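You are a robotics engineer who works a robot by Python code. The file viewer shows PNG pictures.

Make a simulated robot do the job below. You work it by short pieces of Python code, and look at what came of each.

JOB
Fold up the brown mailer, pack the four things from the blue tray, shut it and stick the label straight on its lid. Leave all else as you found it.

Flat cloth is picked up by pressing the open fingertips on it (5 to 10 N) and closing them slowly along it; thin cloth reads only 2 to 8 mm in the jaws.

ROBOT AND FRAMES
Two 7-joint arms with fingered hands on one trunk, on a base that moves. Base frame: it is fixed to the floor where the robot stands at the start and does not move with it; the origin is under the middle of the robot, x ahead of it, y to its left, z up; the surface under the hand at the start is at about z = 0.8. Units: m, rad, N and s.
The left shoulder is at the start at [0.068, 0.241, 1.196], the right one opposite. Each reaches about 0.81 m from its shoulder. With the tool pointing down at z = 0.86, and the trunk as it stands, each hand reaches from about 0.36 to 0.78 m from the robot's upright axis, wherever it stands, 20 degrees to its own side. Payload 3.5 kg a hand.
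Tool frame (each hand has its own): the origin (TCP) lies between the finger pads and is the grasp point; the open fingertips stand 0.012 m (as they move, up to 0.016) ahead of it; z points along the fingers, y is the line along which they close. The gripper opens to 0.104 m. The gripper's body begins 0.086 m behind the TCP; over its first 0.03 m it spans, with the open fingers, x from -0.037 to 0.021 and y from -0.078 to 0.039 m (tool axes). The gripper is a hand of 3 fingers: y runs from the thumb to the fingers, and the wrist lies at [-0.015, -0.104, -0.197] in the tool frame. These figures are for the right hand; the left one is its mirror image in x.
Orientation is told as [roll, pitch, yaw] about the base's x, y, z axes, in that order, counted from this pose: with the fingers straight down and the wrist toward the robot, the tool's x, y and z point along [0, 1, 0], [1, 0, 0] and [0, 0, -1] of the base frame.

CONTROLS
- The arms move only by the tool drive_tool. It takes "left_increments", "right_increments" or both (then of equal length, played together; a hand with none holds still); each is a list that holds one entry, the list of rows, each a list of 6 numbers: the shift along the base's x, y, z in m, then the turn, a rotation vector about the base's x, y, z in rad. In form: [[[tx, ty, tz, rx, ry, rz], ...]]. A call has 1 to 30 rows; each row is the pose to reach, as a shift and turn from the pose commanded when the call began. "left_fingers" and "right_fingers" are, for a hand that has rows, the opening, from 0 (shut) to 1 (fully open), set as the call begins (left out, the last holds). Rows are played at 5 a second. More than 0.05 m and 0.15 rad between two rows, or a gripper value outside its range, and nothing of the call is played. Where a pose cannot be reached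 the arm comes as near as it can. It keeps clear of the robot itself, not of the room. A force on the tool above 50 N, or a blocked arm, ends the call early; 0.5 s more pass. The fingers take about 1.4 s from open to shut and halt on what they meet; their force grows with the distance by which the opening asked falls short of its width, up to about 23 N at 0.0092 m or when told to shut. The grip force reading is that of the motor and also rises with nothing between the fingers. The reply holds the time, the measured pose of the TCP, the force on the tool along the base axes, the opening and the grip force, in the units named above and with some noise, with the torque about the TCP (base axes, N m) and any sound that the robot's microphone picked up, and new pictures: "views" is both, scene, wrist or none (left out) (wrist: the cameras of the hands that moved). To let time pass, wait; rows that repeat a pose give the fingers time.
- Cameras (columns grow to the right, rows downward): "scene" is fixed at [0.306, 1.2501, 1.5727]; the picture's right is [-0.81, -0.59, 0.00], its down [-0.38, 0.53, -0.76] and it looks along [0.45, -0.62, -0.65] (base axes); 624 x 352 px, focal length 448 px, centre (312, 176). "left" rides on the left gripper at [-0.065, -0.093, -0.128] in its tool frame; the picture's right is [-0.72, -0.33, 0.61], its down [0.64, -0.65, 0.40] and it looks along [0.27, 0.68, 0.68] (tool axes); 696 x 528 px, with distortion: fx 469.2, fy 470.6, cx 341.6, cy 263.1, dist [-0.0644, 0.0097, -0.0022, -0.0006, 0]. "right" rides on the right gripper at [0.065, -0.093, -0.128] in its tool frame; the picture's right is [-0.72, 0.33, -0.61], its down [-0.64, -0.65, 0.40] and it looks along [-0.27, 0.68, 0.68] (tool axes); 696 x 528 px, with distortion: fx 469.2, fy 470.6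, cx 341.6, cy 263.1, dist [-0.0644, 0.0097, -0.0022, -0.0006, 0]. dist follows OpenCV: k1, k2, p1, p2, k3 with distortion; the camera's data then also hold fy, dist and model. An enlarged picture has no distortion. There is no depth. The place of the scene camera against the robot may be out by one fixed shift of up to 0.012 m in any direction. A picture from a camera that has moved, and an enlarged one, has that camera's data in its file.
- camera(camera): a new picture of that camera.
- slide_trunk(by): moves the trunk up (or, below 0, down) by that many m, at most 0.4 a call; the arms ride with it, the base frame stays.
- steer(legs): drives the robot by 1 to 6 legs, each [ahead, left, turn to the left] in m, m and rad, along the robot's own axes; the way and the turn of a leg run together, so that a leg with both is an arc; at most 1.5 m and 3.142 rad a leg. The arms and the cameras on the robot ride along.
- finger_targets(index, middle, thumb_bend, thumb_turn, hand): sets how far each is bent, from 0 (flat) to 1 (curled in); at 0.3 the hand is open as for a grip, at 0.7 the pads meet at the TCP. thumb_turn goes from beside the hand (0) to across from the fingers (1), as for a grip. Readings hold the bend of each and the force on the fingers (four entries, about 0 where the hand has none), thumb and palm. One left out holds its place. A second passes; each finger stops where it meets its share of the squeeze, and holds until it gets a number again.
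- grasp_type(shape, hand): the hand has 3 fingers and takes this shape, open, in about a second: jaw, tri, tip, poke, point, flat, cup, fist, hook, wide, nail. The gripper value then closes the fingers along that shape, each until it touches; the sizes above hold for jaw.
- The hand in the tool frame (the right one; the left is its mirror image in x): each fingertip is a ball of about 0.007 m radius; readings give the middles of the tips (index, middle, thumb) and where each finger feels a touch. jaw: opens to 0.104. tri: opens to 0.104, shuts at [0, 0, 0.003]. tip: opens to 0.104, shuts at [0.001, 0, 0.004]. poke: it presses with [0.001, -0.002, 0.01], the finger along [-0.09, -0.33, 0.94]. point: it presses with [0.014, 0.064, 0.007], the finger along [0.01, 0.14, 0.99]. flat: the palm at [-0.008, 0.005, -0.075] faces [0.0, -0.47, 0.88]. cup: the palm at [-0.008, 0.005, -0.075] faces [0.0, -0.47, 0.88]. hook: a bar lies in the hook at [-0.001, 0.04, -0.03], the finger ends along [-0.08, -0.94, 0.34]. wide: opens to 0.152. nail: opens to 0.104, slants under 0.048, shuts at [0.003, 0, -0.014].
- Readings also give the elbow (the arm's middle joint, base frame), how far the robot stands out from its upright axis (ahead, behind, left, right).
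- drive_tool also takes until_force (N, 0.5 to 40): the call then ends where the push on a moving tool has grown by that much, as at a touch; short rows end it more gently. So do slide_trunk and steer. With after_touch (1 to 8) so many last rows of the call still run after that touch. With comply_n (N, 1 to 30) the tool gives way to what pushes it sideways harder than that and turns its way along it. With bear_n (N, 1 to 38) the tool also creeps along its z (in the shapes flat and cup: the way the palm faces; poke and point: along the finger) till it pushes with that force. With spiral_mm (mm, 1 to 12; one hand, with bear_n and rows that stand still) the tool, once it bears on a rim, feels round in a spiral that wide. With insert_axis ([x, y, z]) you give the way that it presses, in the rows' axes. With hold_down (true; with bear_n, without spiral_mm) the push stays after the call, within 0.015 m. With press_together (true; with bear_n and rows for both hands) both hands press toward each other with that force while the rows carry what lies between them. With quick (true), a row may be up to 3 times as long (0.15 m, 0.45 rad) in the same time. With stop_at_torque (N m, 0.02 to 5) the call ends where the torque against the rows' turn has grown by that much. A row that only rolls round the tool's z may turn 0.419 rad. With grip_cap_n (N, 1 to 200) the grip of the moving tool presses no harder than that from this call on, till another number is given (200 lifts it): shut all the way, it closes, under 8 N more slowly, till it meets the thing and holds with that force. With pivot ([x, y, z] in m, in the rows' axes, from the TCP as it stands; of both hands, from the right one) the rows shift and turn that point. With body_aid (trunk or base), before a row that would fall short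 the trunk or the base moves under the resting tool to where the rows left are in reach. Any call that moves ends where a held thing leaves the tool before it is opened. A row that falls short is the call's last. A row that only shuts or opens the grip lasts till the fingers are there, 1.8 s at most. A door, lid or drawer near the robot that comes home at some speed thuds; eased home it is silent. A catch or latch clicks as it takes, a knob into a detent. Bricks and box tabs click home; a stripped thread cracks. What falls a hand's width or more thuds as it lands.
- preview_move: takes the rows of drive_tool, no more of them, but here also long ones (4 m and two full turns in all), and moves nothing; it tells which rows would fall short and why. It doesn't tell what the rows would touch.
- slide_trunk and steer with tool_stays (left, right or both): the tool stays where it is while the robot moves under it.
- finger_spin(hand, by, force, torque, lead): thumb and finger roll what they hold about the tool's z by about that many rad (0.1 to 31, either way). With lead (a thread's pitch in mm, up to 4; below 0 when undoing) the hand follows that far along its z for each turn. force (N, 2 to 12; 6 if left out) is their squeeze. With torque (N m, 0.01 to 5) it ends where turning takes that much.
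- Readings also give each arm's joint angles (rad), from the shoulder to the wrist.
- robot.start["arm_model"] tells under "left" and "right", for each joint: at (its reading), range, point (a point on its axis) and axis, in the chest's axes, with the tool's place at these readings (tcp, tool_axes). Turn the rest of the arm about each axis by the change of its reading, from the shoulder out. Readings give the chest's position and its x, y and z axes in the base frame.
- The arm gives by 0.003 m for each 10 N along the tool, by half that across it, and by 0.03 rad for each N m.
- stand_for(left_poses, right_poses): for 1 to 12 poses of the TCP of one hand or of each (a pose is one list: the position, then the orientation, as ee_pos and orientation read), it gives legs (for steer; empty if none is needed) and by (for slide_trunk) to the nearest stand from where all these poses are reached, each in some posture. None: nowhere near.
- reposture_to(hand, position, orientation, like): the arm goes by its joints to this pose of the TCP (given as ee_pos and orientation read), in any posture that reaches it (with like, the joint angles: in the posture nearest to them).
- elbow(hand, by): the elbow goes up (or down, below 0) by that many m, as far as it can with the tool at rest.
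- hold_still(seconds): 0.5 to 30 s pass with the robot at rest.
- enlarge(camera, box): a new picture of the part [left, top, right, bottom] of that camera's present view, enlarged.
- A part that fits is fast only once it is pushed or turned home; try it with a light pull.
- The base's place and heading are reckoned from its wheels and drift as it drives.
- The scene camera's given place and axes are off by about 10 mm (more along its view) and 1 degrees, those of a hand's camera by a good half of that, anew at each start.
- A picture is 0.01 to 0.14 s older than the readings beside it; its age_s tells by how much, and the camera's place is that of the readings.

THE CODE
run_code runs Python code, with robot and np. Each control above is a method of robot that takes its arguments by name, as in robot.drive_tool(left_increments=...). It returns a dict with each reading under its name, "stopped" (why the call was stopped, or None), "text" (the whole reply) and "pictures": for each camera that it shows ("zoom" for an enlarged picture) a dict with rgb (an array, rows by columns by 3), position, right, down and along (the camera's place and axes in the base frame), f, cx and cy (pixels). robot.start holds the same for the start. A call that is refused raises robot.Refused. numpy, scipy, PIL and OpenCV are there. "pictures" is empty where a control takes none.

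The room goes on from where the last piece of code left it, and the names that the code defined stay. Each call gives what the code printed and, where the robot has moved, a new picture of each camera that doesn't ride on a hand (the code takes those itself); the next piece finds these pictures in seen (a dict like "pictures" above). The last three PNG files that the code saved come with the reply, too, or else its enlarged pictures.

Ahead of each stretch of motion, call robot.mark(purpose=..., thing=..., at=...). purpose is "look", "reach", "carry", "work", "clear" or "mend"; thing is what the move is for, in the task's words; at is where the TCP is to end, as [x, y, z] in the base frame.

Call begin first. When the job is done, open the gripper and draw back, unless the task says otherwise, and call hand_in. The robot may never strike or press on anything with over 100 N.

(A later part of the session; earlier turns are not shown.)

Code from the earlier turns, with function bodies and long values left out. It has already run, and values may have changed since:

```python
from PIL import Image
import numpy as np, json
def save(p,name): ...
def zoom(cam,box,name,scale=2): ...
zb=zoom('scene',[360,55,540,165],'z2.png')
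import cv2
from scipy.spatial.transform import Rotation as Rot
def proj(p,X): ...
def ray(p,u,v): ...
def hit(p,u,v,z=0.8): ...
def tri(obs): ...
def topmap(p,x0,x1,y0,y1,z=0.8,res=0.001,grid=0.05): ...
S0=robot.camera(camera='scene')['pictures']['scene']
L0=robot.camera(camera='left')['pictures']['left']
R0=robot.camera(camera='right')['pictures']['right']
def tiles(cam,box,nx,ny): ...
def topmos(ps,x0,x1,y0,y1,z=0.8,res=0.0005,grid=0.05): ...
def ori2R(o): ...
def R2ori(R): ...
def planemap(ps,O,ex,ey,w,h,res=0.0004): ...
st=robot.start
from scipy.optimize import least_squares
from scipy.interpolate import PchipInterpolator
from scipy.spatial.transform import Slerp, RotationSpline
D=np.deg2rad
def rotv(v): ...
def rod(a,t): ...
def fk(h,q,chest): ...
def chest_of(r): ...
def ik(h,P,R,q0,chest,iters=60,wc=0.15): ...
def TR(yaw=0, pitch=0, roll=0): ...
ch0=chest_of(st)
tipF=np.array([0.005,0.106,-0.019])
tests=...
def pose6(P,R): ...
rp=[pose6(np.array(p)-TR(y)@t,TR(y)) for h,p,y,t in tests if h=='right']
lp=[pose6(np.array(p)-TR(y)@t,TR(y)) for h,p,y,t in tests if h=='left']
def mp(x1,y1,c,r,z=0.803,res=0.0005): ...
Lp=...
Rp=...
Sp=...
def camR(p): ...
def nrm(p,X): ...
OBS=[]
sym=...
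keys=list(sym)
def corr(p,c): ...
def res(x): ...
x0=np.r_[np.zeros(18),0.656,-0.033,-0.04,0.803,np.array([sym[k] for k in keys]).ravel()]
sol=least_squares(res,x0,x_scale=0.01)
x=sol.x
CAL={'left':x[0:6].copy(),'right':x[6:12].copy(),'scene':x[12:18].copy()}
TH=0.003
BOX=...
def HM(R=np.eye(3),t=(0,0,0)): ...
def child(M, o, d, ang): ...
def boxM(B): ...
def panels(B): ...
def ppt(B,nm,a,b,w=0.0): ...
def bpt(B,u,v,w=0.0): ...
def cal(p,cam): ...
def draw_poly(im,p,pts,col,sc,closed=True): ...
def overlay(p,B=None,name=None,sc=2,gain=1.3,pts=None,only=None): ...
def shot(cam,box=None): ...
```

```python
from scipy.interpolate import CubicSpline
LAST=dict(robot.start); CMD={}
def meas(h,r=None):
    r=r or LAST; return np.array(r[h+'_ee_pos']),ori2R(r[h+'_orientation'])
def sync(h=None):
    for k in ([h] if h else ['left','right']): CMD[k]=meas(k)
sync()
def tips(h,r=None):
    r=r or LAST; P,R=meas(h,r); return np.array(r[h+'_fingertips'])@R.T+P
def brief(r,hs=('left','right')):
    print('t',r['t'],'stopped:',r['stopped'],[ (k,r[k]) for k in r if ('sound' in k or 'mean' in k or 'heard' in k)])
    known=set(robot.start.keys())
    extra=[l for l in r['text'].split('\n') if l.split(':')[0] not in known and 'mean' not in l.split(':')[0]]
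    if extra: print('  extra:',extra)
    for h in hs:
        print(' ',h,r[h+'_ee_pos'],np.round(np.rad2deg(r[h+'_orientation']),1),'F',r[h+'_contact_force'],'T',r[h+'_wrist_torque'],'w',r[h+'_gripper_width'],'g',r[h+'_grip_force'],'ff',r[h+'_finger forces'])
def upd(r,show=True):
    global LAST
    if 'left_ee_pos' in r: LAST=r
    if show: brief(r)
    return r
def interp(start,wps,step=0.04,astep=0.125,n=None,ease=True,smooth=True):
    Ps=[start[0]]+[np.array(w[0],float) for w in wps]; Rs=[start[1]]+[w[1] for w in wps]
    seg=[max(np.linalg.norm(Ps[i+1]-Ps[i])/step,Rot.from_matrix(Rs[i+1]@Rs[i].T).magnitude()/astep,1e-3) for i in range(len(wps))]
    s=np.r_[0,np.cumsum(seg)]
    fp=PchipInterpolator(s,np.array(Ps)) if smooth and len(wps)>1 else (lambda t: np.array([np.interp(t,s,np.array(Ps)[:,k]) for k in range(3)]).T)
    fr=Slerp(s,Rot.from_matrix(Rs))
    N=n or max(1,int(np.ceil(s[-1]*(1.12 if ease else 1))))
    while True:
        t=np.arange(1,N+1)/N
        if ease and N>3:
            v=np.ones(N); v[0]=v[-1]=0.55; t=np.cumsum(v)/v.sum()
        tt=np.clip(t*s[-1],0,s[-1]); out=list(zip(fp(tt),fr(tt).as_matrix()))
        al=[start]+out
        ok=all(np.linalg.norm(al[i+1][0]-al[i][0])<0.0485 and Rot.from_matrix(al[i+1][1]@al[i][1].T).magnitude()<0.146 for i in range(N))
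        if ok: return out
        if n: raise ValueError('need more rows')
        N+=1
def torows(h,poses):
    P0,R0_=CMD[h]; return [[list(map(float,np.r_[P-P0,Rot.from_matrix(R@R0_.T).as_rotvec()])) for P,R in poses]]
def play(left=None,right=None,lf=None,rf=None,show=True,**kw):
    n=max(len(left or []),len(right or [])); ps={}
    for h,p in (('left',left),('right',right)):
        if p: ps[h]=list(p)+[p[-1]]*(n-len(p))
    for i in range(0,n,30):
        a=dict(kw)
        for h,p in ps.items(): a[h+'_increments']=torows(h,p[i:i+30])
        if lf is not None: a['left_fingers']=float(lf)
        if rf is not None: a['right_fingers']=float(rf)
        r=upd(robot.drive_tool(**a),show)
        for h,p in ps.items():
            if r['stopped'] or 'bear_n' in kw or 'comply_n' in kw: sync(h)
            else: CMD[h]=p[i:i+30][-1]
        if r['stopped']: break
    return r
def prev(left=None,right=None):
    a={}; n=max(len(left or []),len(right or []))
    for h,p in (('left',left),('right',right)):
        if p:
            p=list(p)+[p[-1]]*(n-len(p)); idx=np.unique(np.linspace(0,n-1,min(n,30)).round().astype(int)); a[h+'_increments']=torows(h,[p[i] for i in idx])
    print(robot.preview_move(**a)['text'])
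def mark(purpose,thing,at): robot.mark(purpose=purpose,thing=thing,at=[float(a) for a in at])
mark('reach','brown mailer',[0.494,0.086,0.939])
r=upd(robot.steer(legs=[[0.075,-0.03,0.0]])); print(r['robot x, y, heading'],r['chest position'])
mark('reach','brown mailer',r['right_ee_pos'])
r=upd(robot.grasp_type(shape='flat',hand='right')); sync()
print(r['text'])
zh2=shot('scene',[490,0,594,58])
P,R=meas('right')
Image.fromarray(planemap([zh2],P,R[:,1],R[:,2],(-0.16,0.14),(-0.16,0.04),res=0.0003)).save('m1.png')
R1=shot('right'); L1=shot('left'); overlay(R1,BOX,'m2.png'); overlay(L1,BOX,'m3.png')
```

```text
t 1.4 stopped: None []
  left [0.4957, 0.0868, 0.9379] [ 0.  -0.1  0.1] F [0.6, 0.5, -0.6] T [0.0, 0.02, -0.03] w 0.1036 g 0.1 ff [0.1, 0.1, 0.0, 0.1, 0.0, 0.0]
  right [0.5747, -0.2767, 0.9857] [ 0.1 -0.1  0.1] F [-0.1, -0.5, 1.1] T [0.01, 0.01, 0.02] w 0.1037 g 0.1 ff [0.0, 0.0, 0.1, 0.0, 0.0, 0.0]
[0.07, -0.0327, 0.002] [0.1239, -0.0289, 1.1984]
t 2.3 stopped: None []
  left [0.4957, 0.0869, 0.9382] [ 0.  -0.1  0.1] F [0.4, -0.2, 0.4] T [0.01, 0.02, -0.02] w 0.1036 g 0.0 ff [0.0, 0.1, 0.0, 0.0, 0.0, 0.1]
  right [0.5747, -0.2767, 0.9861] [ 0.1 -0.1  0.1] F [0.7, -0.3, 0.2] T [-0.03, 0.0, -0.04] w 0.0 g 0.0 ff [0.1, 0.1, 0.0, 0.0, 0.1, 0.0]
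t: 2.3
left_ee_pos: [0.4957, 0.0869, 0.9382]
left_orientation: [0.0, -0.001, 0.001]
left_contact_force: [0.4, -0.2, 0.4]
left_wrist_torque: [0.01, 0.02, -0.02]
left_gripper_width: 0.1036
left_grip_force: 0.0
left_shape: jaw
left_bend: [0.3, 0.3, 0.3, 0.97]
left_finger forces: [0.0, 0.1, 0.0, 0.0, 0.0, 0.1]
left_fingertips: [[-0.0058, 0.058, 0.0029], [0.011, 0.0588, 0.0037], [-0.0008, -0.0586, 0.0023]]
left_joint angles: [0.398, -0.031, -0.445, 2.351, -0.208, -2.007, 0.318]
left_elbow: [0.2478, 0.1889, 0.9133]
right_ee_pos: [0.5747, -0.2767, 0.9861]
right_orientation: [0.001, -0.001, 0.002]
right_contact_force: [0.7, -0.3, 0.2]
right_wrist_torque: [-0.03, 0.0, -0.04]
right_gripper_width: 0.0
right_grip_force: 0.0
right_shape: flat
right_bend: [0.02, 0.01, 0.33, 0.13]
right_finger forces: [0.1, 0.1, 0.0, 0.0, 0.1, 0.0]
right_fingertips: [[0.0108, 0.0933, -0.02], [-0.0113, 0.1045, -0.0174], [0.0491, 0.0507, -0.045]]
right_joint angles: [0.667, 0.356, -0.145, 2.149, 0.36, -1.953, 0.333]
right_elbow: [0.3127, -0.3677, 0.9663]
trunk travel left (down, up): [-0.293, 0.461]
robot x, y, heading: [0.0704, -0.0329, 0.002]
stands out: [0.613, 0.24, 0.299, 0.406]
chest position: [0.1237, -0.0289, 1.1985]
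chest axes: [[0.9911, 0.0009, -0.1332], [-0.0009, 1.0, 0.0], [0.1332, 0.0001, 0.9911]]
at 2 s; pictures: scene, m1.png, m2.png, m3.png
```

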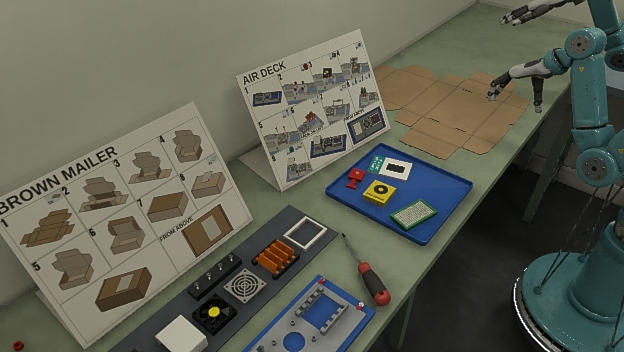

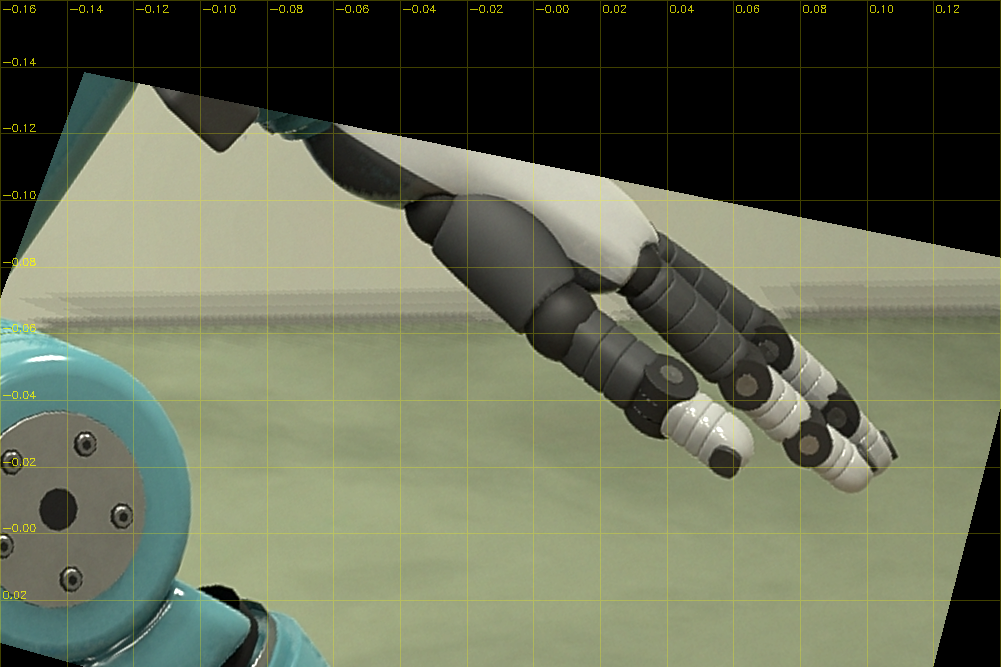

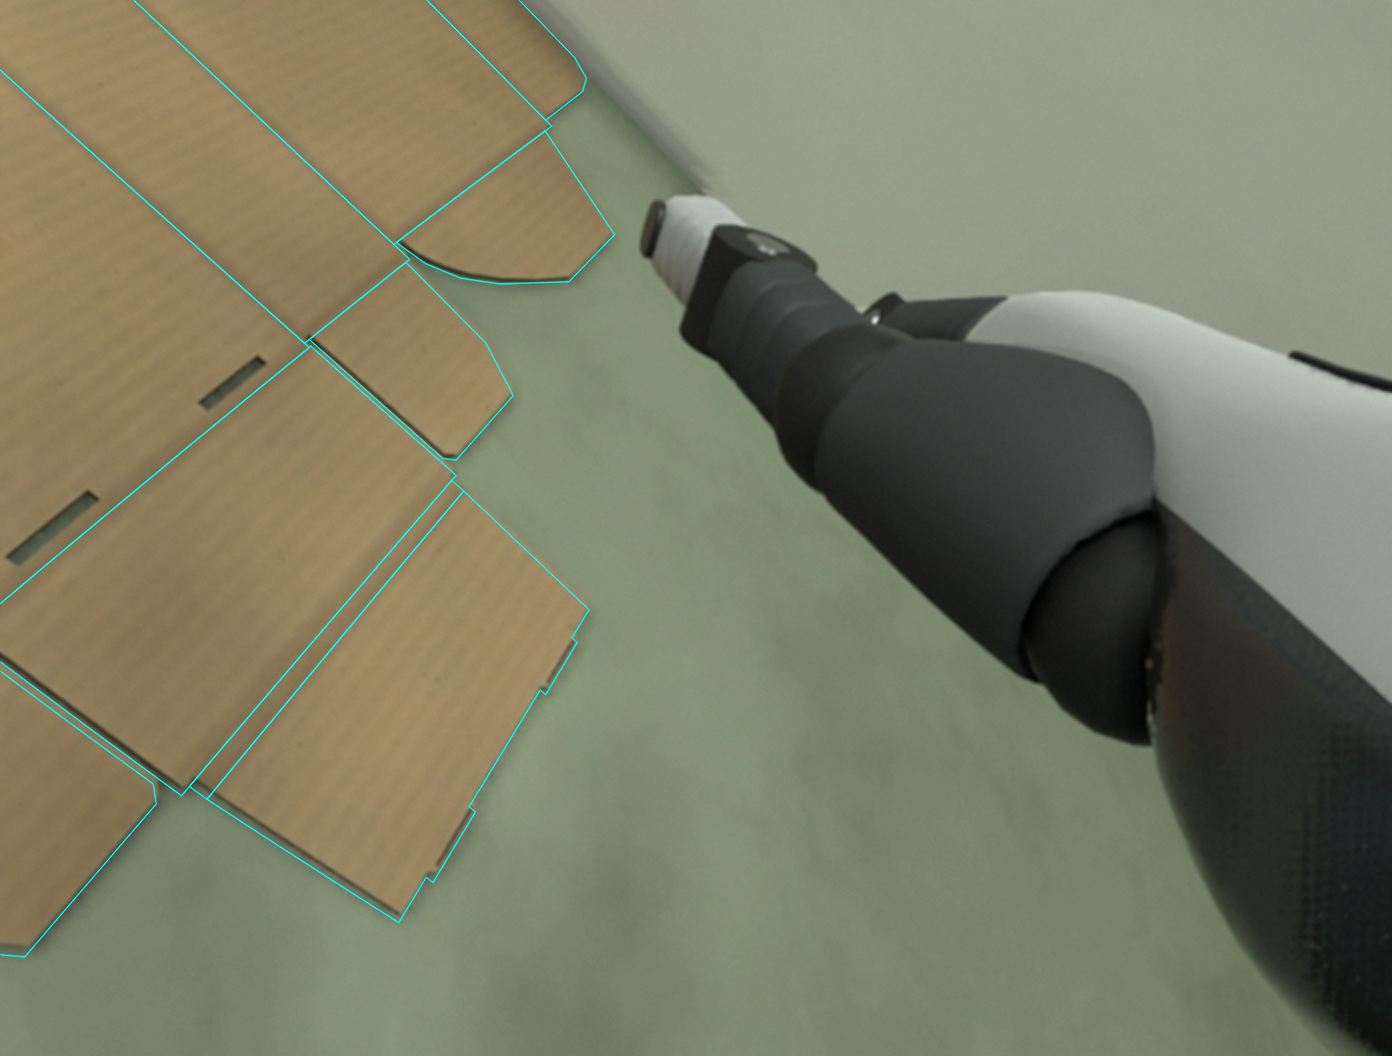

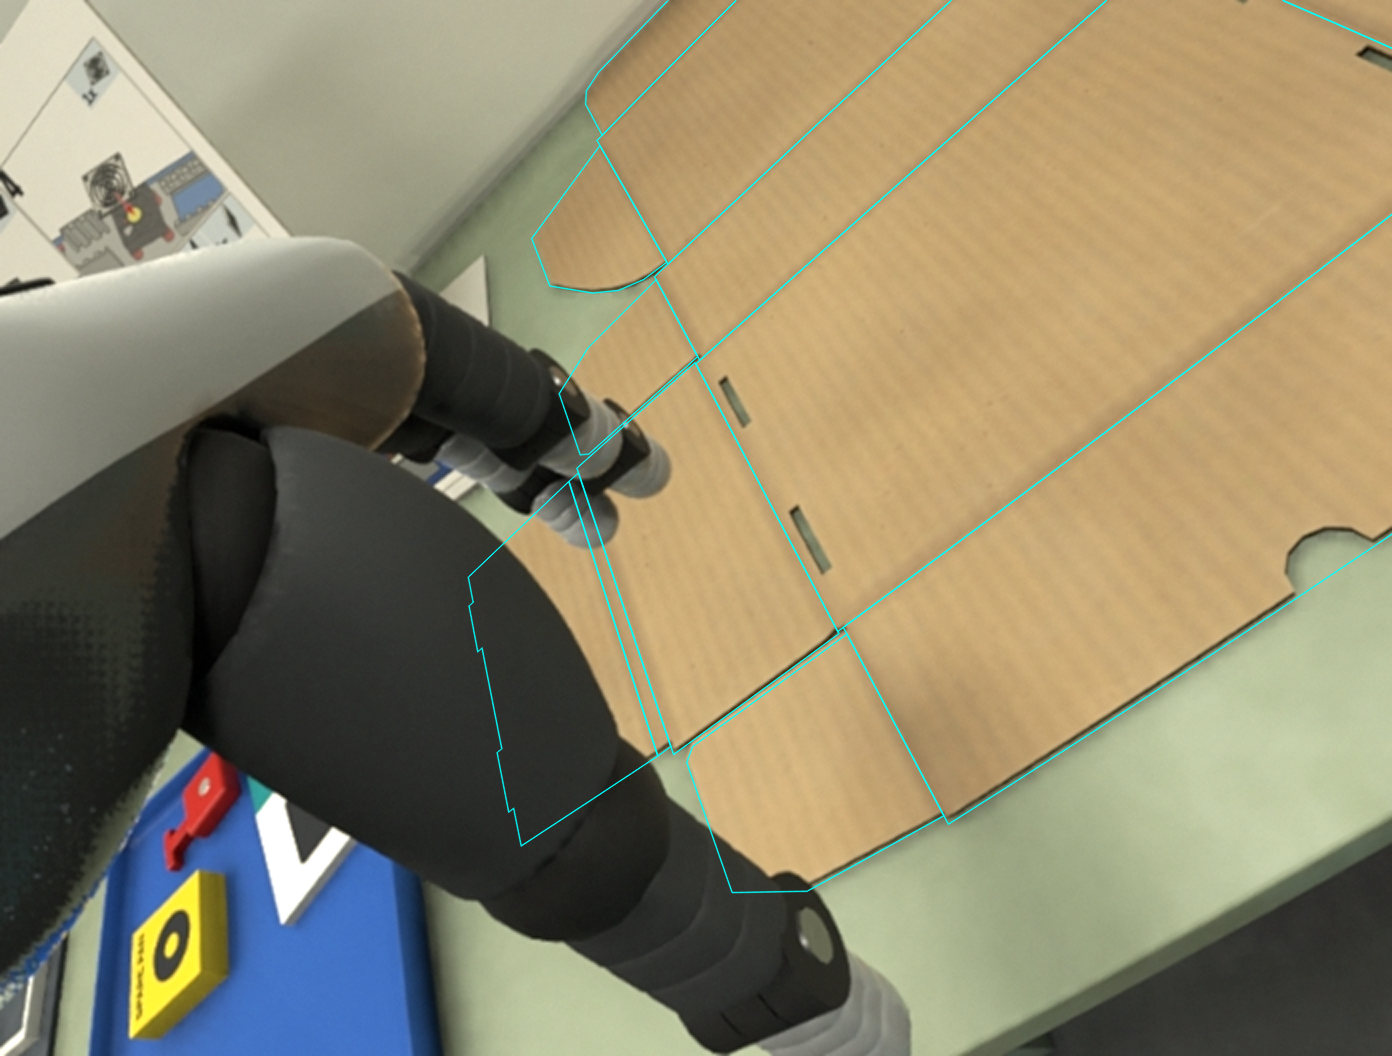

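```python
r=upd(robot.finger_targets(thumb_bend=0.6,thumb_turn=0.1,hand='right')); print(r['right_bend'],r['right_fingertips'],r['right_shape'])
zh2=shot('scene',[490,0,594,58])
P,R=meas('right')
Image.fromarray(planemap([zh2],P,R[:,1],R[:,2],(-0.16,0.14),(-0.16,0.04),res=0.0003)).save('m1.png')
R1=shot('right'); overlay(R1,None,'m2.png',sc=1)
```

```text
t 3.6 stopped: None [('left_mean force', [-0.07, -0.31, 0.02]), ('right_mean force', [0.15, 0.05, 0.15])]
  left [0.4957, 0.0869, 0.9382] [ 0.  -0.1  0.1] F [-0.7, -0.6, 0.9] T [0.03, 0.01, -0.01] w 0.1036 g 0.1 ff [0.0, 0.0, 0.1, 0.0, 0.0, 0.1]
  right [0.5747, -0.2767, 0.9861] [ 0.1 -0.1  0.1] F [0.7, 0.1, -0.1] T [-0.01, 0.02, 0.0] w 0.0777 g 0.1 ff [0.1, 0.0, 0.0, 0.0, 0.0, 0.0]
[0.02, 0.0, 0.84, 0.19] [[0.0122, 0.0924, -0.0203], [-0.0109, 0.106, -0.0201], [0.0713, 0.0276, -0.0462]] fingers
at 4 s; pictures: scene, m1.png, m2.png
```

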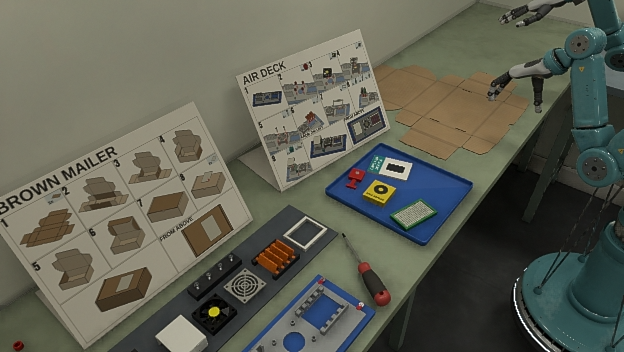

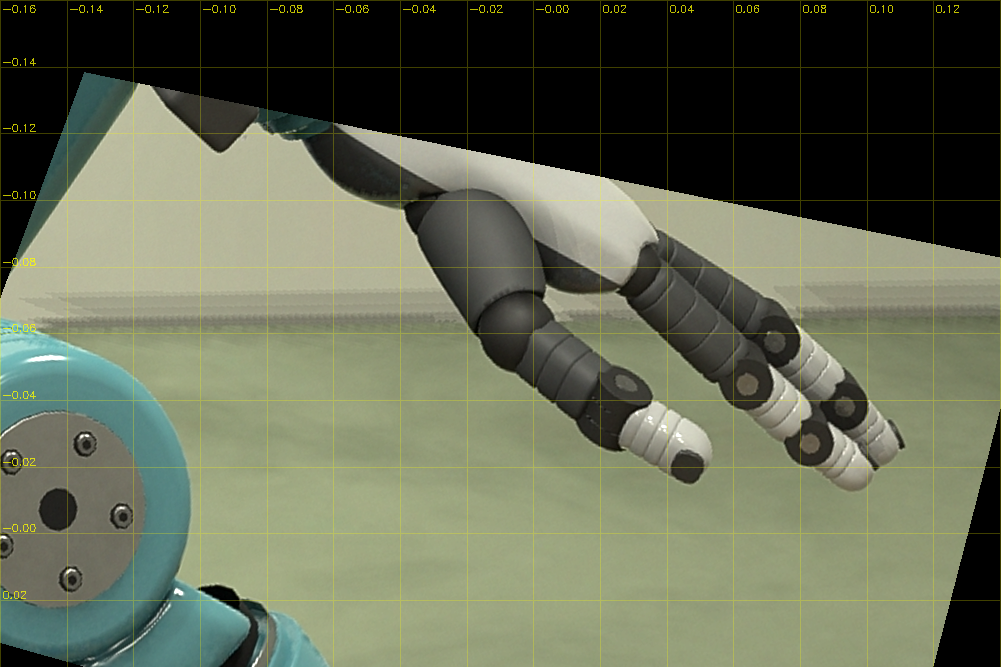

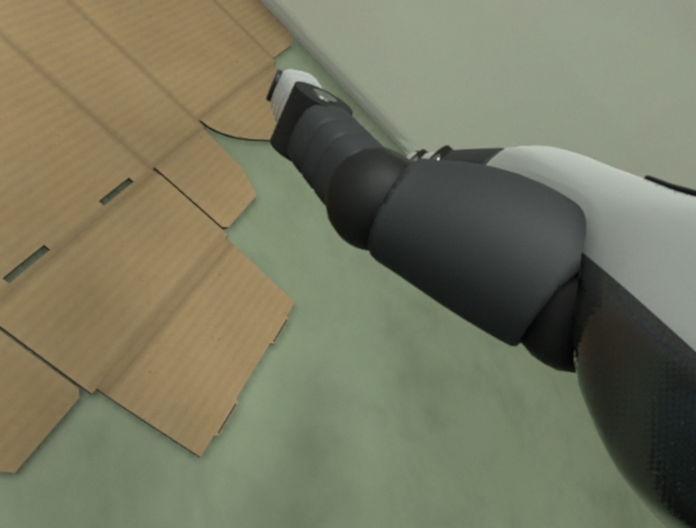

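```python
mark('mend','brown mailer',LAST['right_ee_pos'])
r=upd(robot.finger_targets(thumb_bend=1.0,thumb_turn=1.0,hand='right')); print(r['right_bend'],r['right_fingertips'],r['right_shape'])
zh2=shot('scene',[490,0,594,58])
P,R=meas('right')
Image.fromarray(planemap([zh2],P,R[:,1],R[:,2],(-0.16,0.14),(-0.16,0.04),res=0.0003)).save('m1.png')
R1=shot('right'); overlay(R1,None,'m2.png',sc=1,pts=tips('right'))
```

```text
t 4.5 stopped: None [('left_mean force', [-0.08, -0.08, 0.09]), ('right_mean force', [-0.03, -0.35, -0.03])]
  left [0.4957, 0.0869, 0.9382] [ 0.  -0.1  0.1] F [0.5, 0.6, 0.1] T [0.0, 0.02, -0.01] w 0.1036 g 0.1 ff [0.0, 0.0, 0.0, 0.0, 0.0, 0.0]
  right [0.5747, -0.2767, 0.9861] [ 0.1 -0.1  0.1] F [0.5, 0.2, -0.1] T [0.01, -0.02, 0.0] w 0.0485 g 0.0 ff [0.0, 0.1, 0.1, 0.0, 0.1, 0.1]
[0.02, 0.0, 1.0, 0.29] [[0.0122, 0.0924, -0.0203], [-0.0109, 0.106, -0.0201], [0.0342, 0.0381, -0.042]] fingers
at 5 s; pictures: scene, m1.png, m2.png
```

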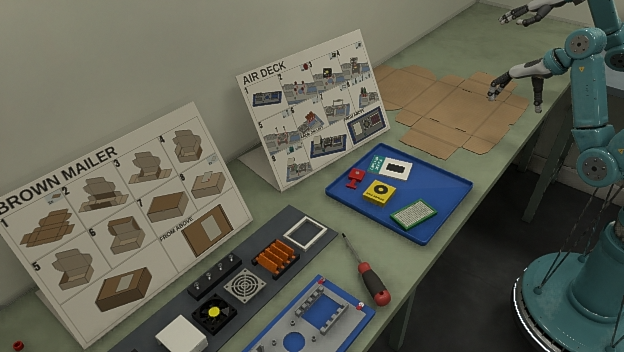

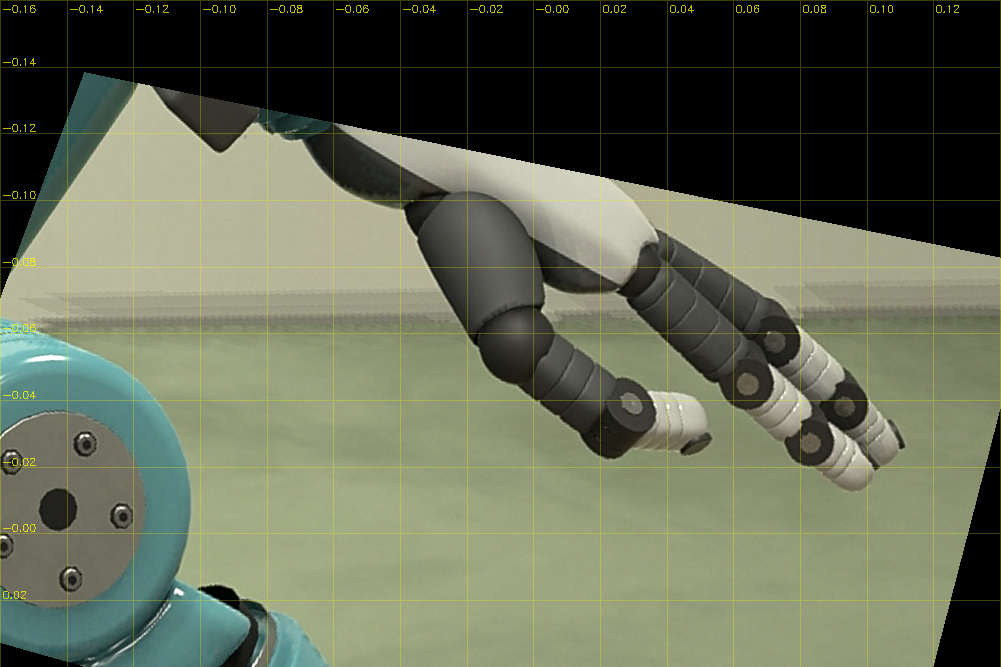

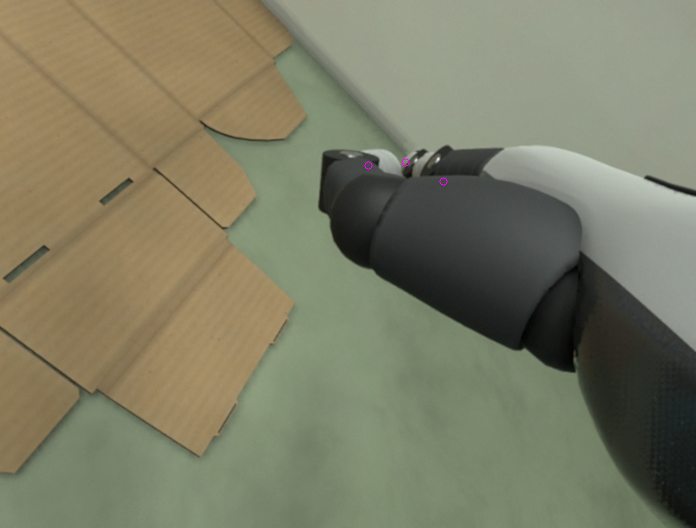

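```python
r=robot.camera(camera='right'); print(r['text'])
# thumb joints by triangulating scene zoom and right camera
def toolpt_from_map(p,P,R,c,rw,x0=-0.16,z0=-0.16,res=0.0003): return P+(x0+c*res)*R[:,1]+(z0+rw*res)*R[:,2]
P,R=meas('right')
for nm,(c,rw),uv in [('ip',(622,420),(342,178)),('mcp',(517,345),(372,218)),('tip',(680,422),(372,164)),('base',(470,240),(480,245))]:
    X=toolpt_from_map(zh2,P,R,c,rw); u,_=proj(zh2,X)
    Y,e=tri([(zh2,*u),(R1,*uv)]); print(nm,R.T@(Y-P),np.round(e,4))
```

```text
taken
ip [ 0.0409  0.018  -0.0477] [0.0012 0.0012]
mcp [ 0.0355 -0.0116 -0.0679] [0.001 0.001]
tip [ 0.0341  0.0367 -0.0452] [0.0005 0.0005]
base [ 0.0234 -0.024  -0.0927] [0.003 0.003]
at 5 s; pictures: none, as the robot has not moved
```

```python
def handcaps(h,cfg):
    if cfg=='spat':
        I=[(0.011,0.030,-0.078),(0.012,0.062,-0.048),(0.012,0.080,-0.032),(0.0122,0.0924,-0.0203)]
        Md=[(-0.011,0.032,-0.082),(-0.011,0.072,-0.052),(-0.011,0.093,-0.033),(-0.011,0.106,-0.020)]
        T=[(0.015,-0.03,-0.095),(0.0355,-0.0116,-0.068),(0.041,0.018,-0.048),(0.034,0.038,-0.042)]
    else:
        g=float(cfg); c=1-g; y=0.007+0.052*g
        I=[(0.011,0.028,-0.078),(0.009,0.045-0.016*c,-0.035+0.002*c),(0.007,0.053-0.036*c,-0.012),(0.006,y,0.003)]
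        Md=[(-0.011,0.03,-0.082),(-0.011,0.063-0.022*c,-0.04+0.009*c),(-0.011,0.065-0.044*c,-0.012+0.003*c),(-0.011,y,0.004)]
        T=[(0.008,-0.033,-0.09),(0.003,-0.043+0.010*c,-0.052),(0,-0.052+0.034*c,-0.015),(0,-y-0.001,0.002)]
    C=[]
    for nm,L,rs in (('index',I,[.009,.008,.0072,.007]),('middle',Md,[.009,.008,.0072,.007]),('thumb',T,[.018,.012,.009,.0075])):
        for i in range(3):
            for t in np.linspace(0,1,6): C.append((nm+str(i),np.array(L[i])*(1-t)+np.array(L[i+1])*t,rs[i]*(1-t)+rs[i+1]*t))
    for sx in (-0.012,0.008):
        for t in np.linspace(0,1,7): C.append(('palm',np.array([sx,0.02-0.07*t,-0.088-0.037*t]),0.018))
    C+=[('flange',np.array([-0.012,-0.06,-0.15]),0.04),('wrist',np.array([-0.015,-0.104,-0.197]),0.042),('cam',np.array([0.067,-0.100,-0.136]),0.023)]
    X=np.array([c[1] for c in C]); 
    if h=='left': X=X*[-1,1,1]
    return [c[0] for c in C],X,np.array([c[2] for c in C])
from matplotlib.path import Path as MPath
def polydist(Q,poly):
    poly=np.array(poly); a=poly; b=np.roll(poly,-1,0); d=b-a
    t=np.clip(((Q[:,None,:2]-a)*d).sum(-1)/(d*d).sum(-1),0,1); e=np.linalg.norm(Q[:,None,:2]-(a+t[...,None]*d),axis=-1).min(1)
    e[MPath(poly).contains_points(Q[:,:2])]=0
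    return np.hypot(e,np.maximum(np.abs(Q[:,2])-TH/2,0))
ZT=0.7995
def edge_x(y): return 0.4465+(y+0.03)*0.0437
def clear(h,pose,cfg,B,thr=0.006):
    nm,X,rad=handcaps(h,cfg); W=X@pose[1].T+pose[0]; out=[]
    for k,(M,poly) in panels(B).items():
        Q=(W-M[:3,3])@M[:3,:3]; d=polydist(Q,poly)-rad; i=d.argmin()
        if d[i]<thr: out.append('%s/%s%s %.0f'%(k,nm[i],'+' if Q[i,2]>0 else '-',d[i]*1000))
    d=np.hypot(np.maximum(edge_x(W[:,1])-W[:,0],0),np.maximum(W[:,2]-ZT,0))-rad; i=d.argmin()
    if d[i]<thr: out.append('TABLE/%s %.0f'%(nm[i],d[i]*1000))
    return out
def handgap(pl,cl,pr,cr):
    n1,X1,r1=handcaps('left',cl); n2,X2,r2=handcaps('right',cr)
    d=np.linalg.norm((X1@pl[1].T+pl[0])[:,None]-(X2@pr[1].T+pr[0])[None],axis=-1)-r1[:,None]-r2[None]
    i,j=np.unravel_index(d.argmin(),d.shape); return round(d[i,j],3),n1[i],n2[j]
BOX.update(x=0.6568,y=-0.0345)
RL=TR(-32.4,1.0); PL=bpt(BOX,-0.024,0.035,0)
pth=interp(CMD['left'],[(PL+[-0.02,0.015,0.06],TR(-26,1)),(PL+[0,0,0.022],RL)])
prev(left=pth)
mark('reach','brown mailer',PL+[0,0,0.012])
r=play(left=pth,lf=0.85)
r=play(left=interp(CMD['left'],[(PL+[0,0,0.004],RL)],n=5,ease=False),until_force=5)
print(r['text']); print(tips('left'))
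```

```text
Traceback (most recent call last):
  File "code19", line 22, in <module>
    from matplotlib.path import Path as MPath
ModuleNotFoundError: No module named 'matplotlib'
at 5 s; pictures: none, as the robot has not moved
```

```python
def inpoly(Q,poly):
    a=poly; b=np.roll(poly,-1,0); x=Q[:,0:1]; y=Q[:,1:2]
    c=((a[:,1]>y)!=(b[:,1]>y))&(x<(b[:,0]-a[:,0])*(y-a[:,1])/(b[:,1]-a[:,1]+1e-12)+a[:,0])
    return c.sum(1)%2==1
def polydist(Q,poly):
    poly=np.array(poly); a=poly; b=np.roll(poly,-1,0); d=b-a
    t=np.clip(((Q[:,None,:2]-a)*d).sum(-1)/(d*d).sum(-1),0,1); e=np.linalg.norm(Q[:,None,:2]-(a+t[...,None]*d),axis=-1).min(1)
    e[inpoly(Q,poly)]=0
    return np.hypot(e,np.maximum(np.abs(Q[:,2])-TH/2,0))
ZT=0.7995
def edge_x(y): return 0.4465+(y+0.03)*0.0437
def clear(h,pose,cfg,B,thr=0.006):
    nm,X,rad=handcaps(h,cfg); W=X@pose[1].T+pose[0]; out=[]
    for k,(M,poly) in panels(B).items():
        Q=(W-M[:3,3])@M[:3,:3]; d=polydist(Q,poly)-rad; i=d.argmin()
        if d[i]<thr: out.append('%s/%s%s %.0f'%(k,nm[i],'+' if Q[i,2]>0 else '-',d[i]*1000))
    d=np.hypot(np.maximum(edge_x(W[:,1])-W[:,0],0),np.maximum(W[:,2]-ZT,0))-rad; i=d.argmin()
    if d[i]<thr: out.append('TABLE/%s %.0f'%(nm[i],d[i]*1000))
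    return out
def handgap(pl,cl,pr,cr):
    n1,X1,r1=handcaps('left',cl); n2,X2,r2=handcaps('right',cr)
    d=np.linalg.norm((X1@pl[1].T+pl[0])[:,None]-(X2@pr[1].T+pr[0])[None],axis=-1)-r1[:,None]-r2[None]
    i,j=np.unravel_index(d.argmin(),d.shape); return round(d[i,j],3),n1[i],n2[j]
BOX.update(x=0.6568,y=-0.0345)
RL=TR(-32.4,1.0); PL=bpt(BOX,-0.024,0.035,0)
pth=interp(CMD['left'],[(PL+[-0.02,0.015,0.06],TR(-26,1)),(PL+[0,0,0.022],RL)])
prev(left=pth)
mark('reach','brown mailer',PL+[0,0,0.012])
r=play(left=pth,lf=0.85)
r=play(left=interp(CMD['left'],[(PL+[0,0,0.004],RL)],n=5,ease=False),until_force=5)
print(r['text']); print(tips('left'))
```

```text
every row is in reach
left fingertips at the last pose, as now bent (base frame): [[0.679, -0.035, 0.821], [0.689, -0.022, 0.82], [0.583, 0.032, 0.82]]
t 6.2 stopped: None []
  extra: ["left joints allow a turn about the tool's z of: [1.396, -1.92]"]
  left [0.634, 0.0011, 0.8233] [  0.1  -0.9 -32.4] F [0.6, -0.6, -0.4] T [0.0, 0.01, -0.01] w 0.0879 g 0.0 ff [0.0, 0.0, 0.1, 0.0, 0.1, 0.1]
  right [0.5748, -0.2768, 0.9862] [ 0.1 -0.1  0.1] F [0.3, 0.1, 0.7] T [-0.04, 0.03, 0.02] w 0.0502 g 0.1 ff [0.0, 0.0, 0.0, 0.0, 0.0, 0.1]
t 7.7 stopped: stopped in row 5 (left hand): the force on the tool changed by as much as was asked; the commanded pose now lies on the row's line, as far along as the tool got []
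  extra: ['left_touch: [-, [0.0076, 0.0538, 0.0116], [-0.0001, -0.0525, 0.0099]]', "left joints allow a turn about the tool's z of: [1.222, -1.92]", "stopped in row 5 (left hand): the force on the tool changed by as much as was asked; the commanded pose now lies on the row's line, as far along as the tool got"]
  left [0.6346, 0.0001, 0.8132] [  0.   -1.  -32.3] F [0.4, 1.1, 0.8] T [-0.03, 0.01, -0.01] w 0.0879 g 0.1 ff [0.0, 0.6, 0.0, 0.0, 0.5, 0.1]
  right [0.5745, -0.2767, 0.9861] [ 0.1 -0.1  0.1] F [-0.6, 0.4, -0.8] T [0.0, 0.06, 0.01] w 0.05 g 0.1 ff [0.0, 0.0, 0.0, 0.0, 0.0, 0.0]
t: 7.7
left_ee_pos: [0.6346, 0.0001, 0.8132]
left_orientation: [0.0, -0.017, -0.564]
left_contact_force: [0.4, 1.1, 0.8]
left_wrist_torque: [-0.03, 0.01, -0.01]
left_gripper_width: 0.0879
left_grip_force: 0.1
left_shape: jaw
left_bend: [0.36, 0.36, 0.37, 0.98]
left_finger forces: [0.0, 0.6, 0.0, 0.0, 0.5, 0.1]
left_fingertips: [[-0.0058, 0.051, 0.0041], [0.0108, 0.0514, 0.0046], [-0.0002, -0.0534, 0.0033]]
left_touch: [-, [0.0076, 0.0538, 0.0116], [-0.0001, -0.0525, 0.0099]]
left_joint angles: [0.78, 0.195, -0.787, 1.466, 0.452, -1.154, 0.208]
left_elbow: [0.3418, 0.2543, 0.9672]
right_ee_pos: [0.5745, -0.2767, 0.9861]
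right_orientation: [0.001, -0.001, 0.002]
right_contact_force: [-0.6, 0.4, -0.8]
right_wrist_torque: [0.0, 0.06, 0.01]
right_gripper_width: 0.05
right_grip_force: 0.1
right_shape: fingers
right_bend: [0.01, 0.0, 0.96, 0.06]
right_finger forces: [0.0, 0.0, 0.0, 0.0, 0.0, 0.0]
right_fingertips: [[0.0128, 0.0933, -0.0206], [-0.0109, 0.106, -0.0201], [0.0376, 0.0412, -0.0492]]
right_joint angles: [0.667, 0.356, -0.145, 2.149, 0.361, -1.953, 0.333]
right_elbow: [0.3127, -0.3677, 0.9663]
left joints allow a turn about the tool's z of: [1.222, -1.92]
trunk travel left (down, up): [-0.293, 0.462]
robot x, y, heading: [0.0704, -0.0329, 0.002]
stands out: [0.631, 0.24, 0.352, 0.406]
chest position: [0.1237, -0.0289, 1.1982]
chest axes: [[0.9911, 0.0009, -0.1333], [-0.0009, 1.0, 0.0], [0.1333, 0.0001, 0.9911]]
stopped in row 5 (left hand): the force on the tool changed by as much as was asked; the commanded pose now lies on the row's line, as far along as the tool got
[[ 0.6747 -0.0321  0.81  ]
 [ 0.6839 -0.0183  0.8095]
 [ 0.5894  0.0284  0.809 ]]
at 8 s; pictures: scene
```

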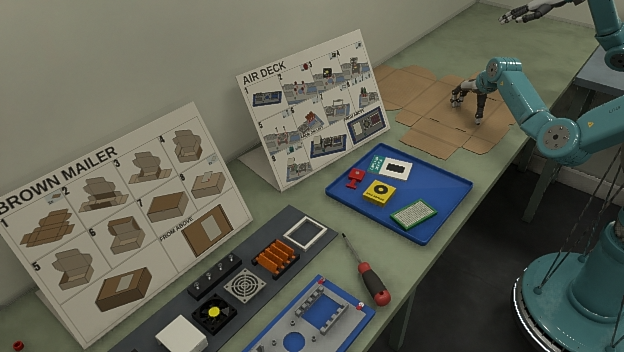

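```python
p=shot('scene',[520,20,624,100]); overlay(p,None,'m1.png')
L2=shot('left'); overlay(L2,BOX,'m2.png',pts=tips('left'))
```

```text
at 8 s; pictures: m1.png, m2.png
```

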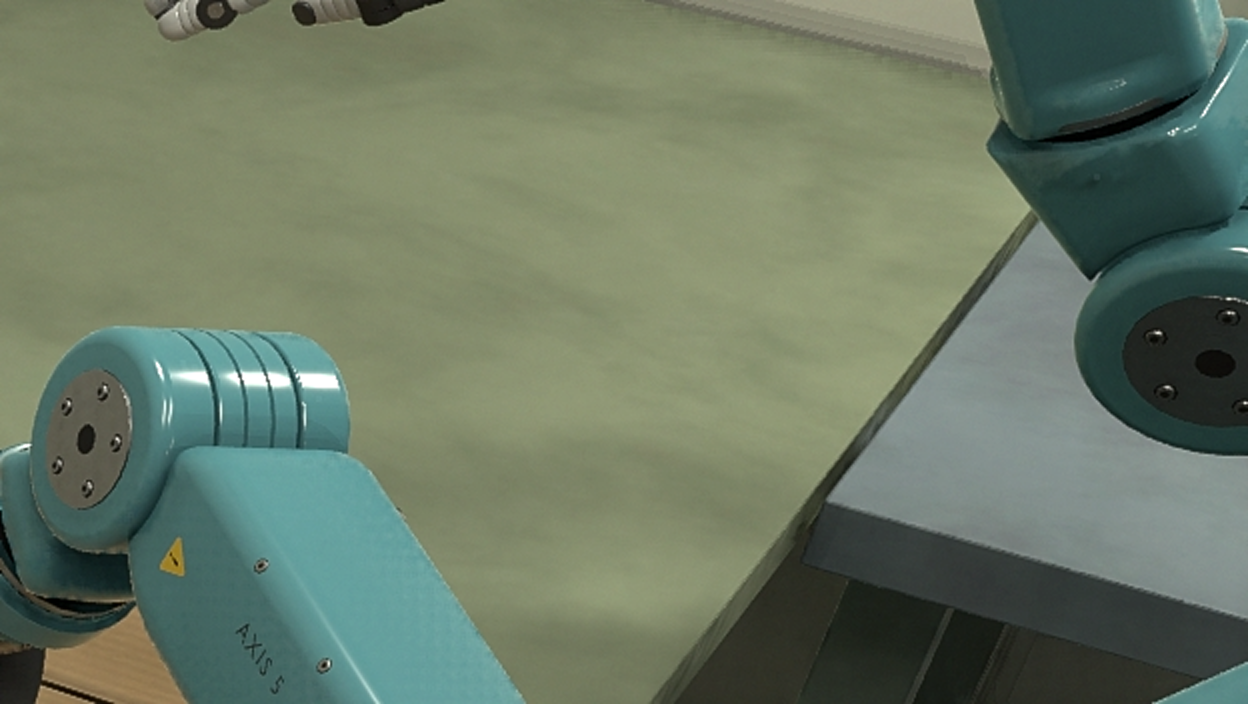

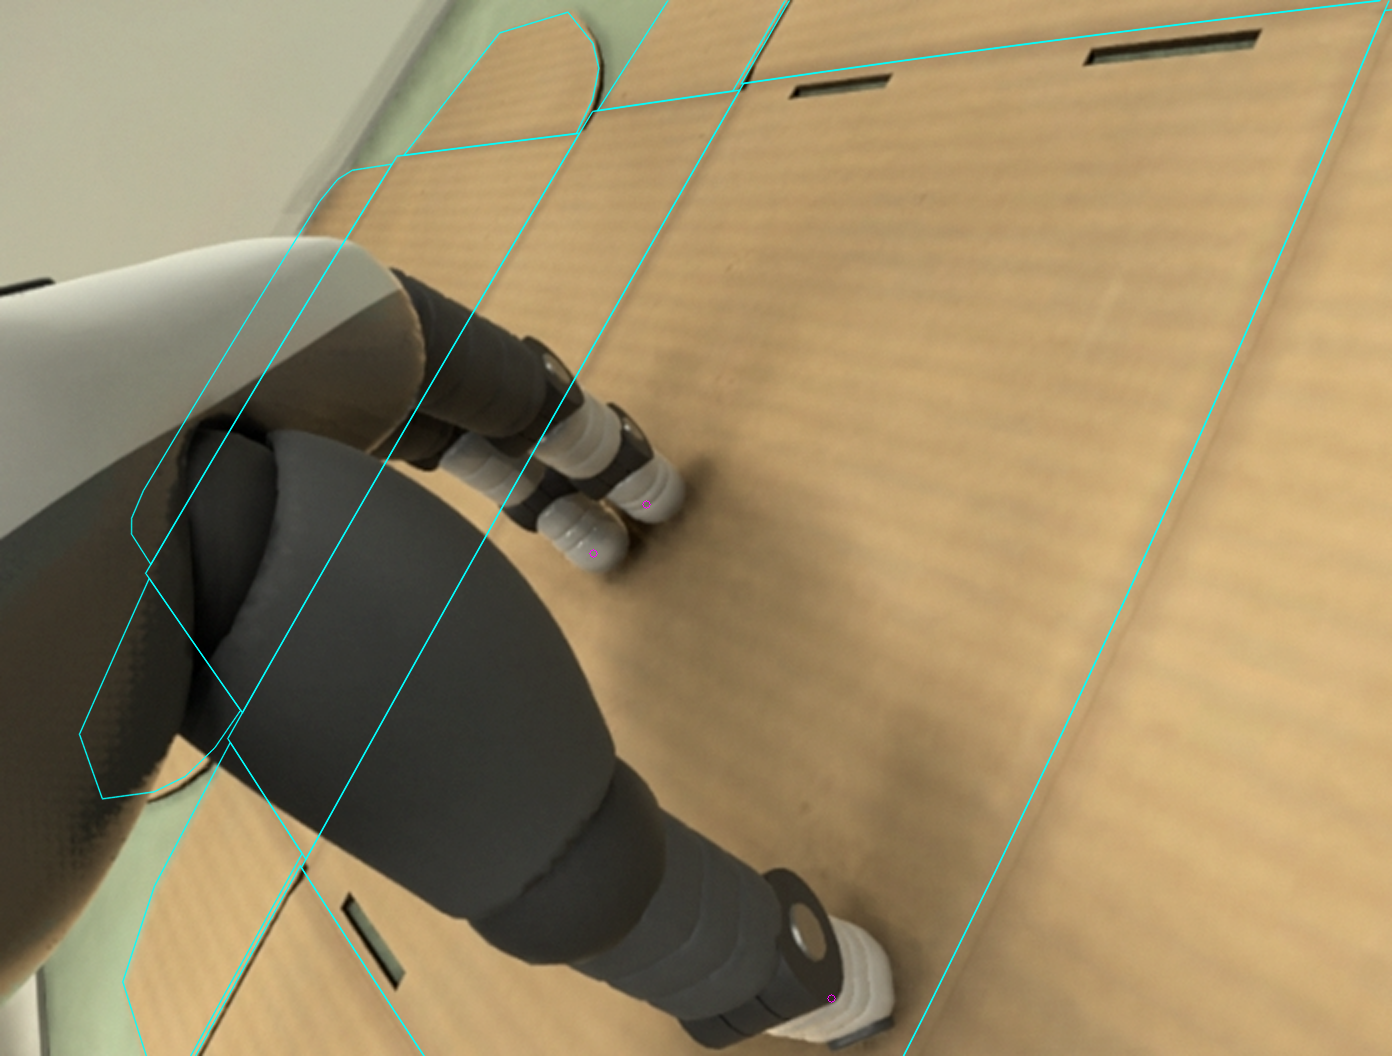

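```python
BOX['z']=0.801
MT=np.array([-0.0109,0.106,-0.0201]); IT=np.array([0.0128,0.0933,-0.0206])
def tp(h,X,R,tip=MT): 
    t=np.array(tip)*([-1,1,1] if h=='left' else [1,1,1]); return (np.array(X,float)-R@t,R)
U=boxM(BOX)[:3,0]; V=boxM(BOX)[:3,1]
B1=dict(BOX); B1['x']-=0.1745*U[0]; B1['y']-=0.1745*U[1]
P0,R0L=CMD['left']
Rr1=TR(88,8)
rp=interp(CMD['right'],[tp('right',bpt(B1,0.15,-0.25,0.10),TR(55,5)),tp('right',bpt(B1,0.127,-0.225,0.035),Rr1)])
n=max(len(rp),17)
rp=interp(CMD['right'],[tp('right',bpt(B1,0.15,-0.25,0.10),TR(55,5)),tp('right',bpt(B1,0.127,-0.225,0.035),Rr1)],n=n)
lp=[(P0+[0,0,-0.002],R0L)]+interp((P0+[0,0,-0.002],R0L),[(P0+[0,0,-0.002]-0.1745*U,R0L)],n=n-1)
print(n); prev(left=lp,right=rp); print(clear('right',rp[-1],'spat',B1,0.03),handgap(lp[-1],0.85,rp[-1],'spat'))
mark('carry','brown mailer',lp[-1][0])
r=play(left=lp,right=rp)
BOX=B1
R2=shot('right'); overlay(R2,BOX,'m1.png'); L2=shot('left'); overlay(L2,BOX,'m2.png'); p=shot('scene',[380,50,600,190]); overlay(p,BOX,'m3.png')
```

```text
17
every row is in reach
left fingertips at the last pose, as now bent (base frame): [[0.499, -0.024, 0.808], [0.508, -0.01, 0.808], [0.414, 0.036, 0.808]]
right fingertips at the last pose, as now bent (base frame): [[0.577, -0.27, 0.835], [0.6, -0.258, 0.836], [0.549, -0.325, 0.855]]
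['TABLE/index2 28'] (np.float64(0.24), 'index2', 'middle2')
t 11.6 stopped: None []
  extra: ['left_touch: [-, [0.0098, 0.0513, 0.0114], -]', "left joints allow a turn about the tool's z of: [4.014, -1.047]", "right joints allow a turn about the tool's z of: [4.538, -0.524]"]
  left [0.4609, 0.0074, 0.8148] [  0.2  -1.5 -32.2] F [1.5, 0.1, 4.3] T [-0.08, -0.22, 0.04] w 0.0877 g 0.1 ff [0.0, 4.1, 0.0, 0.0, 0.0, 0.0]
  right [0.5844, -0.36, 0.801] [-0.2 -8.3 88.2] F [-1.4, -0.6, -0.4] T [-0.04, -0.03, 0.02] w 0.0505 g 0.0 ff [0.0, 0.0, 0.0, 0.0, 0.0, 0.1]
at 12 s; pictures: scene, m1.png, m2.png, m3.png
```

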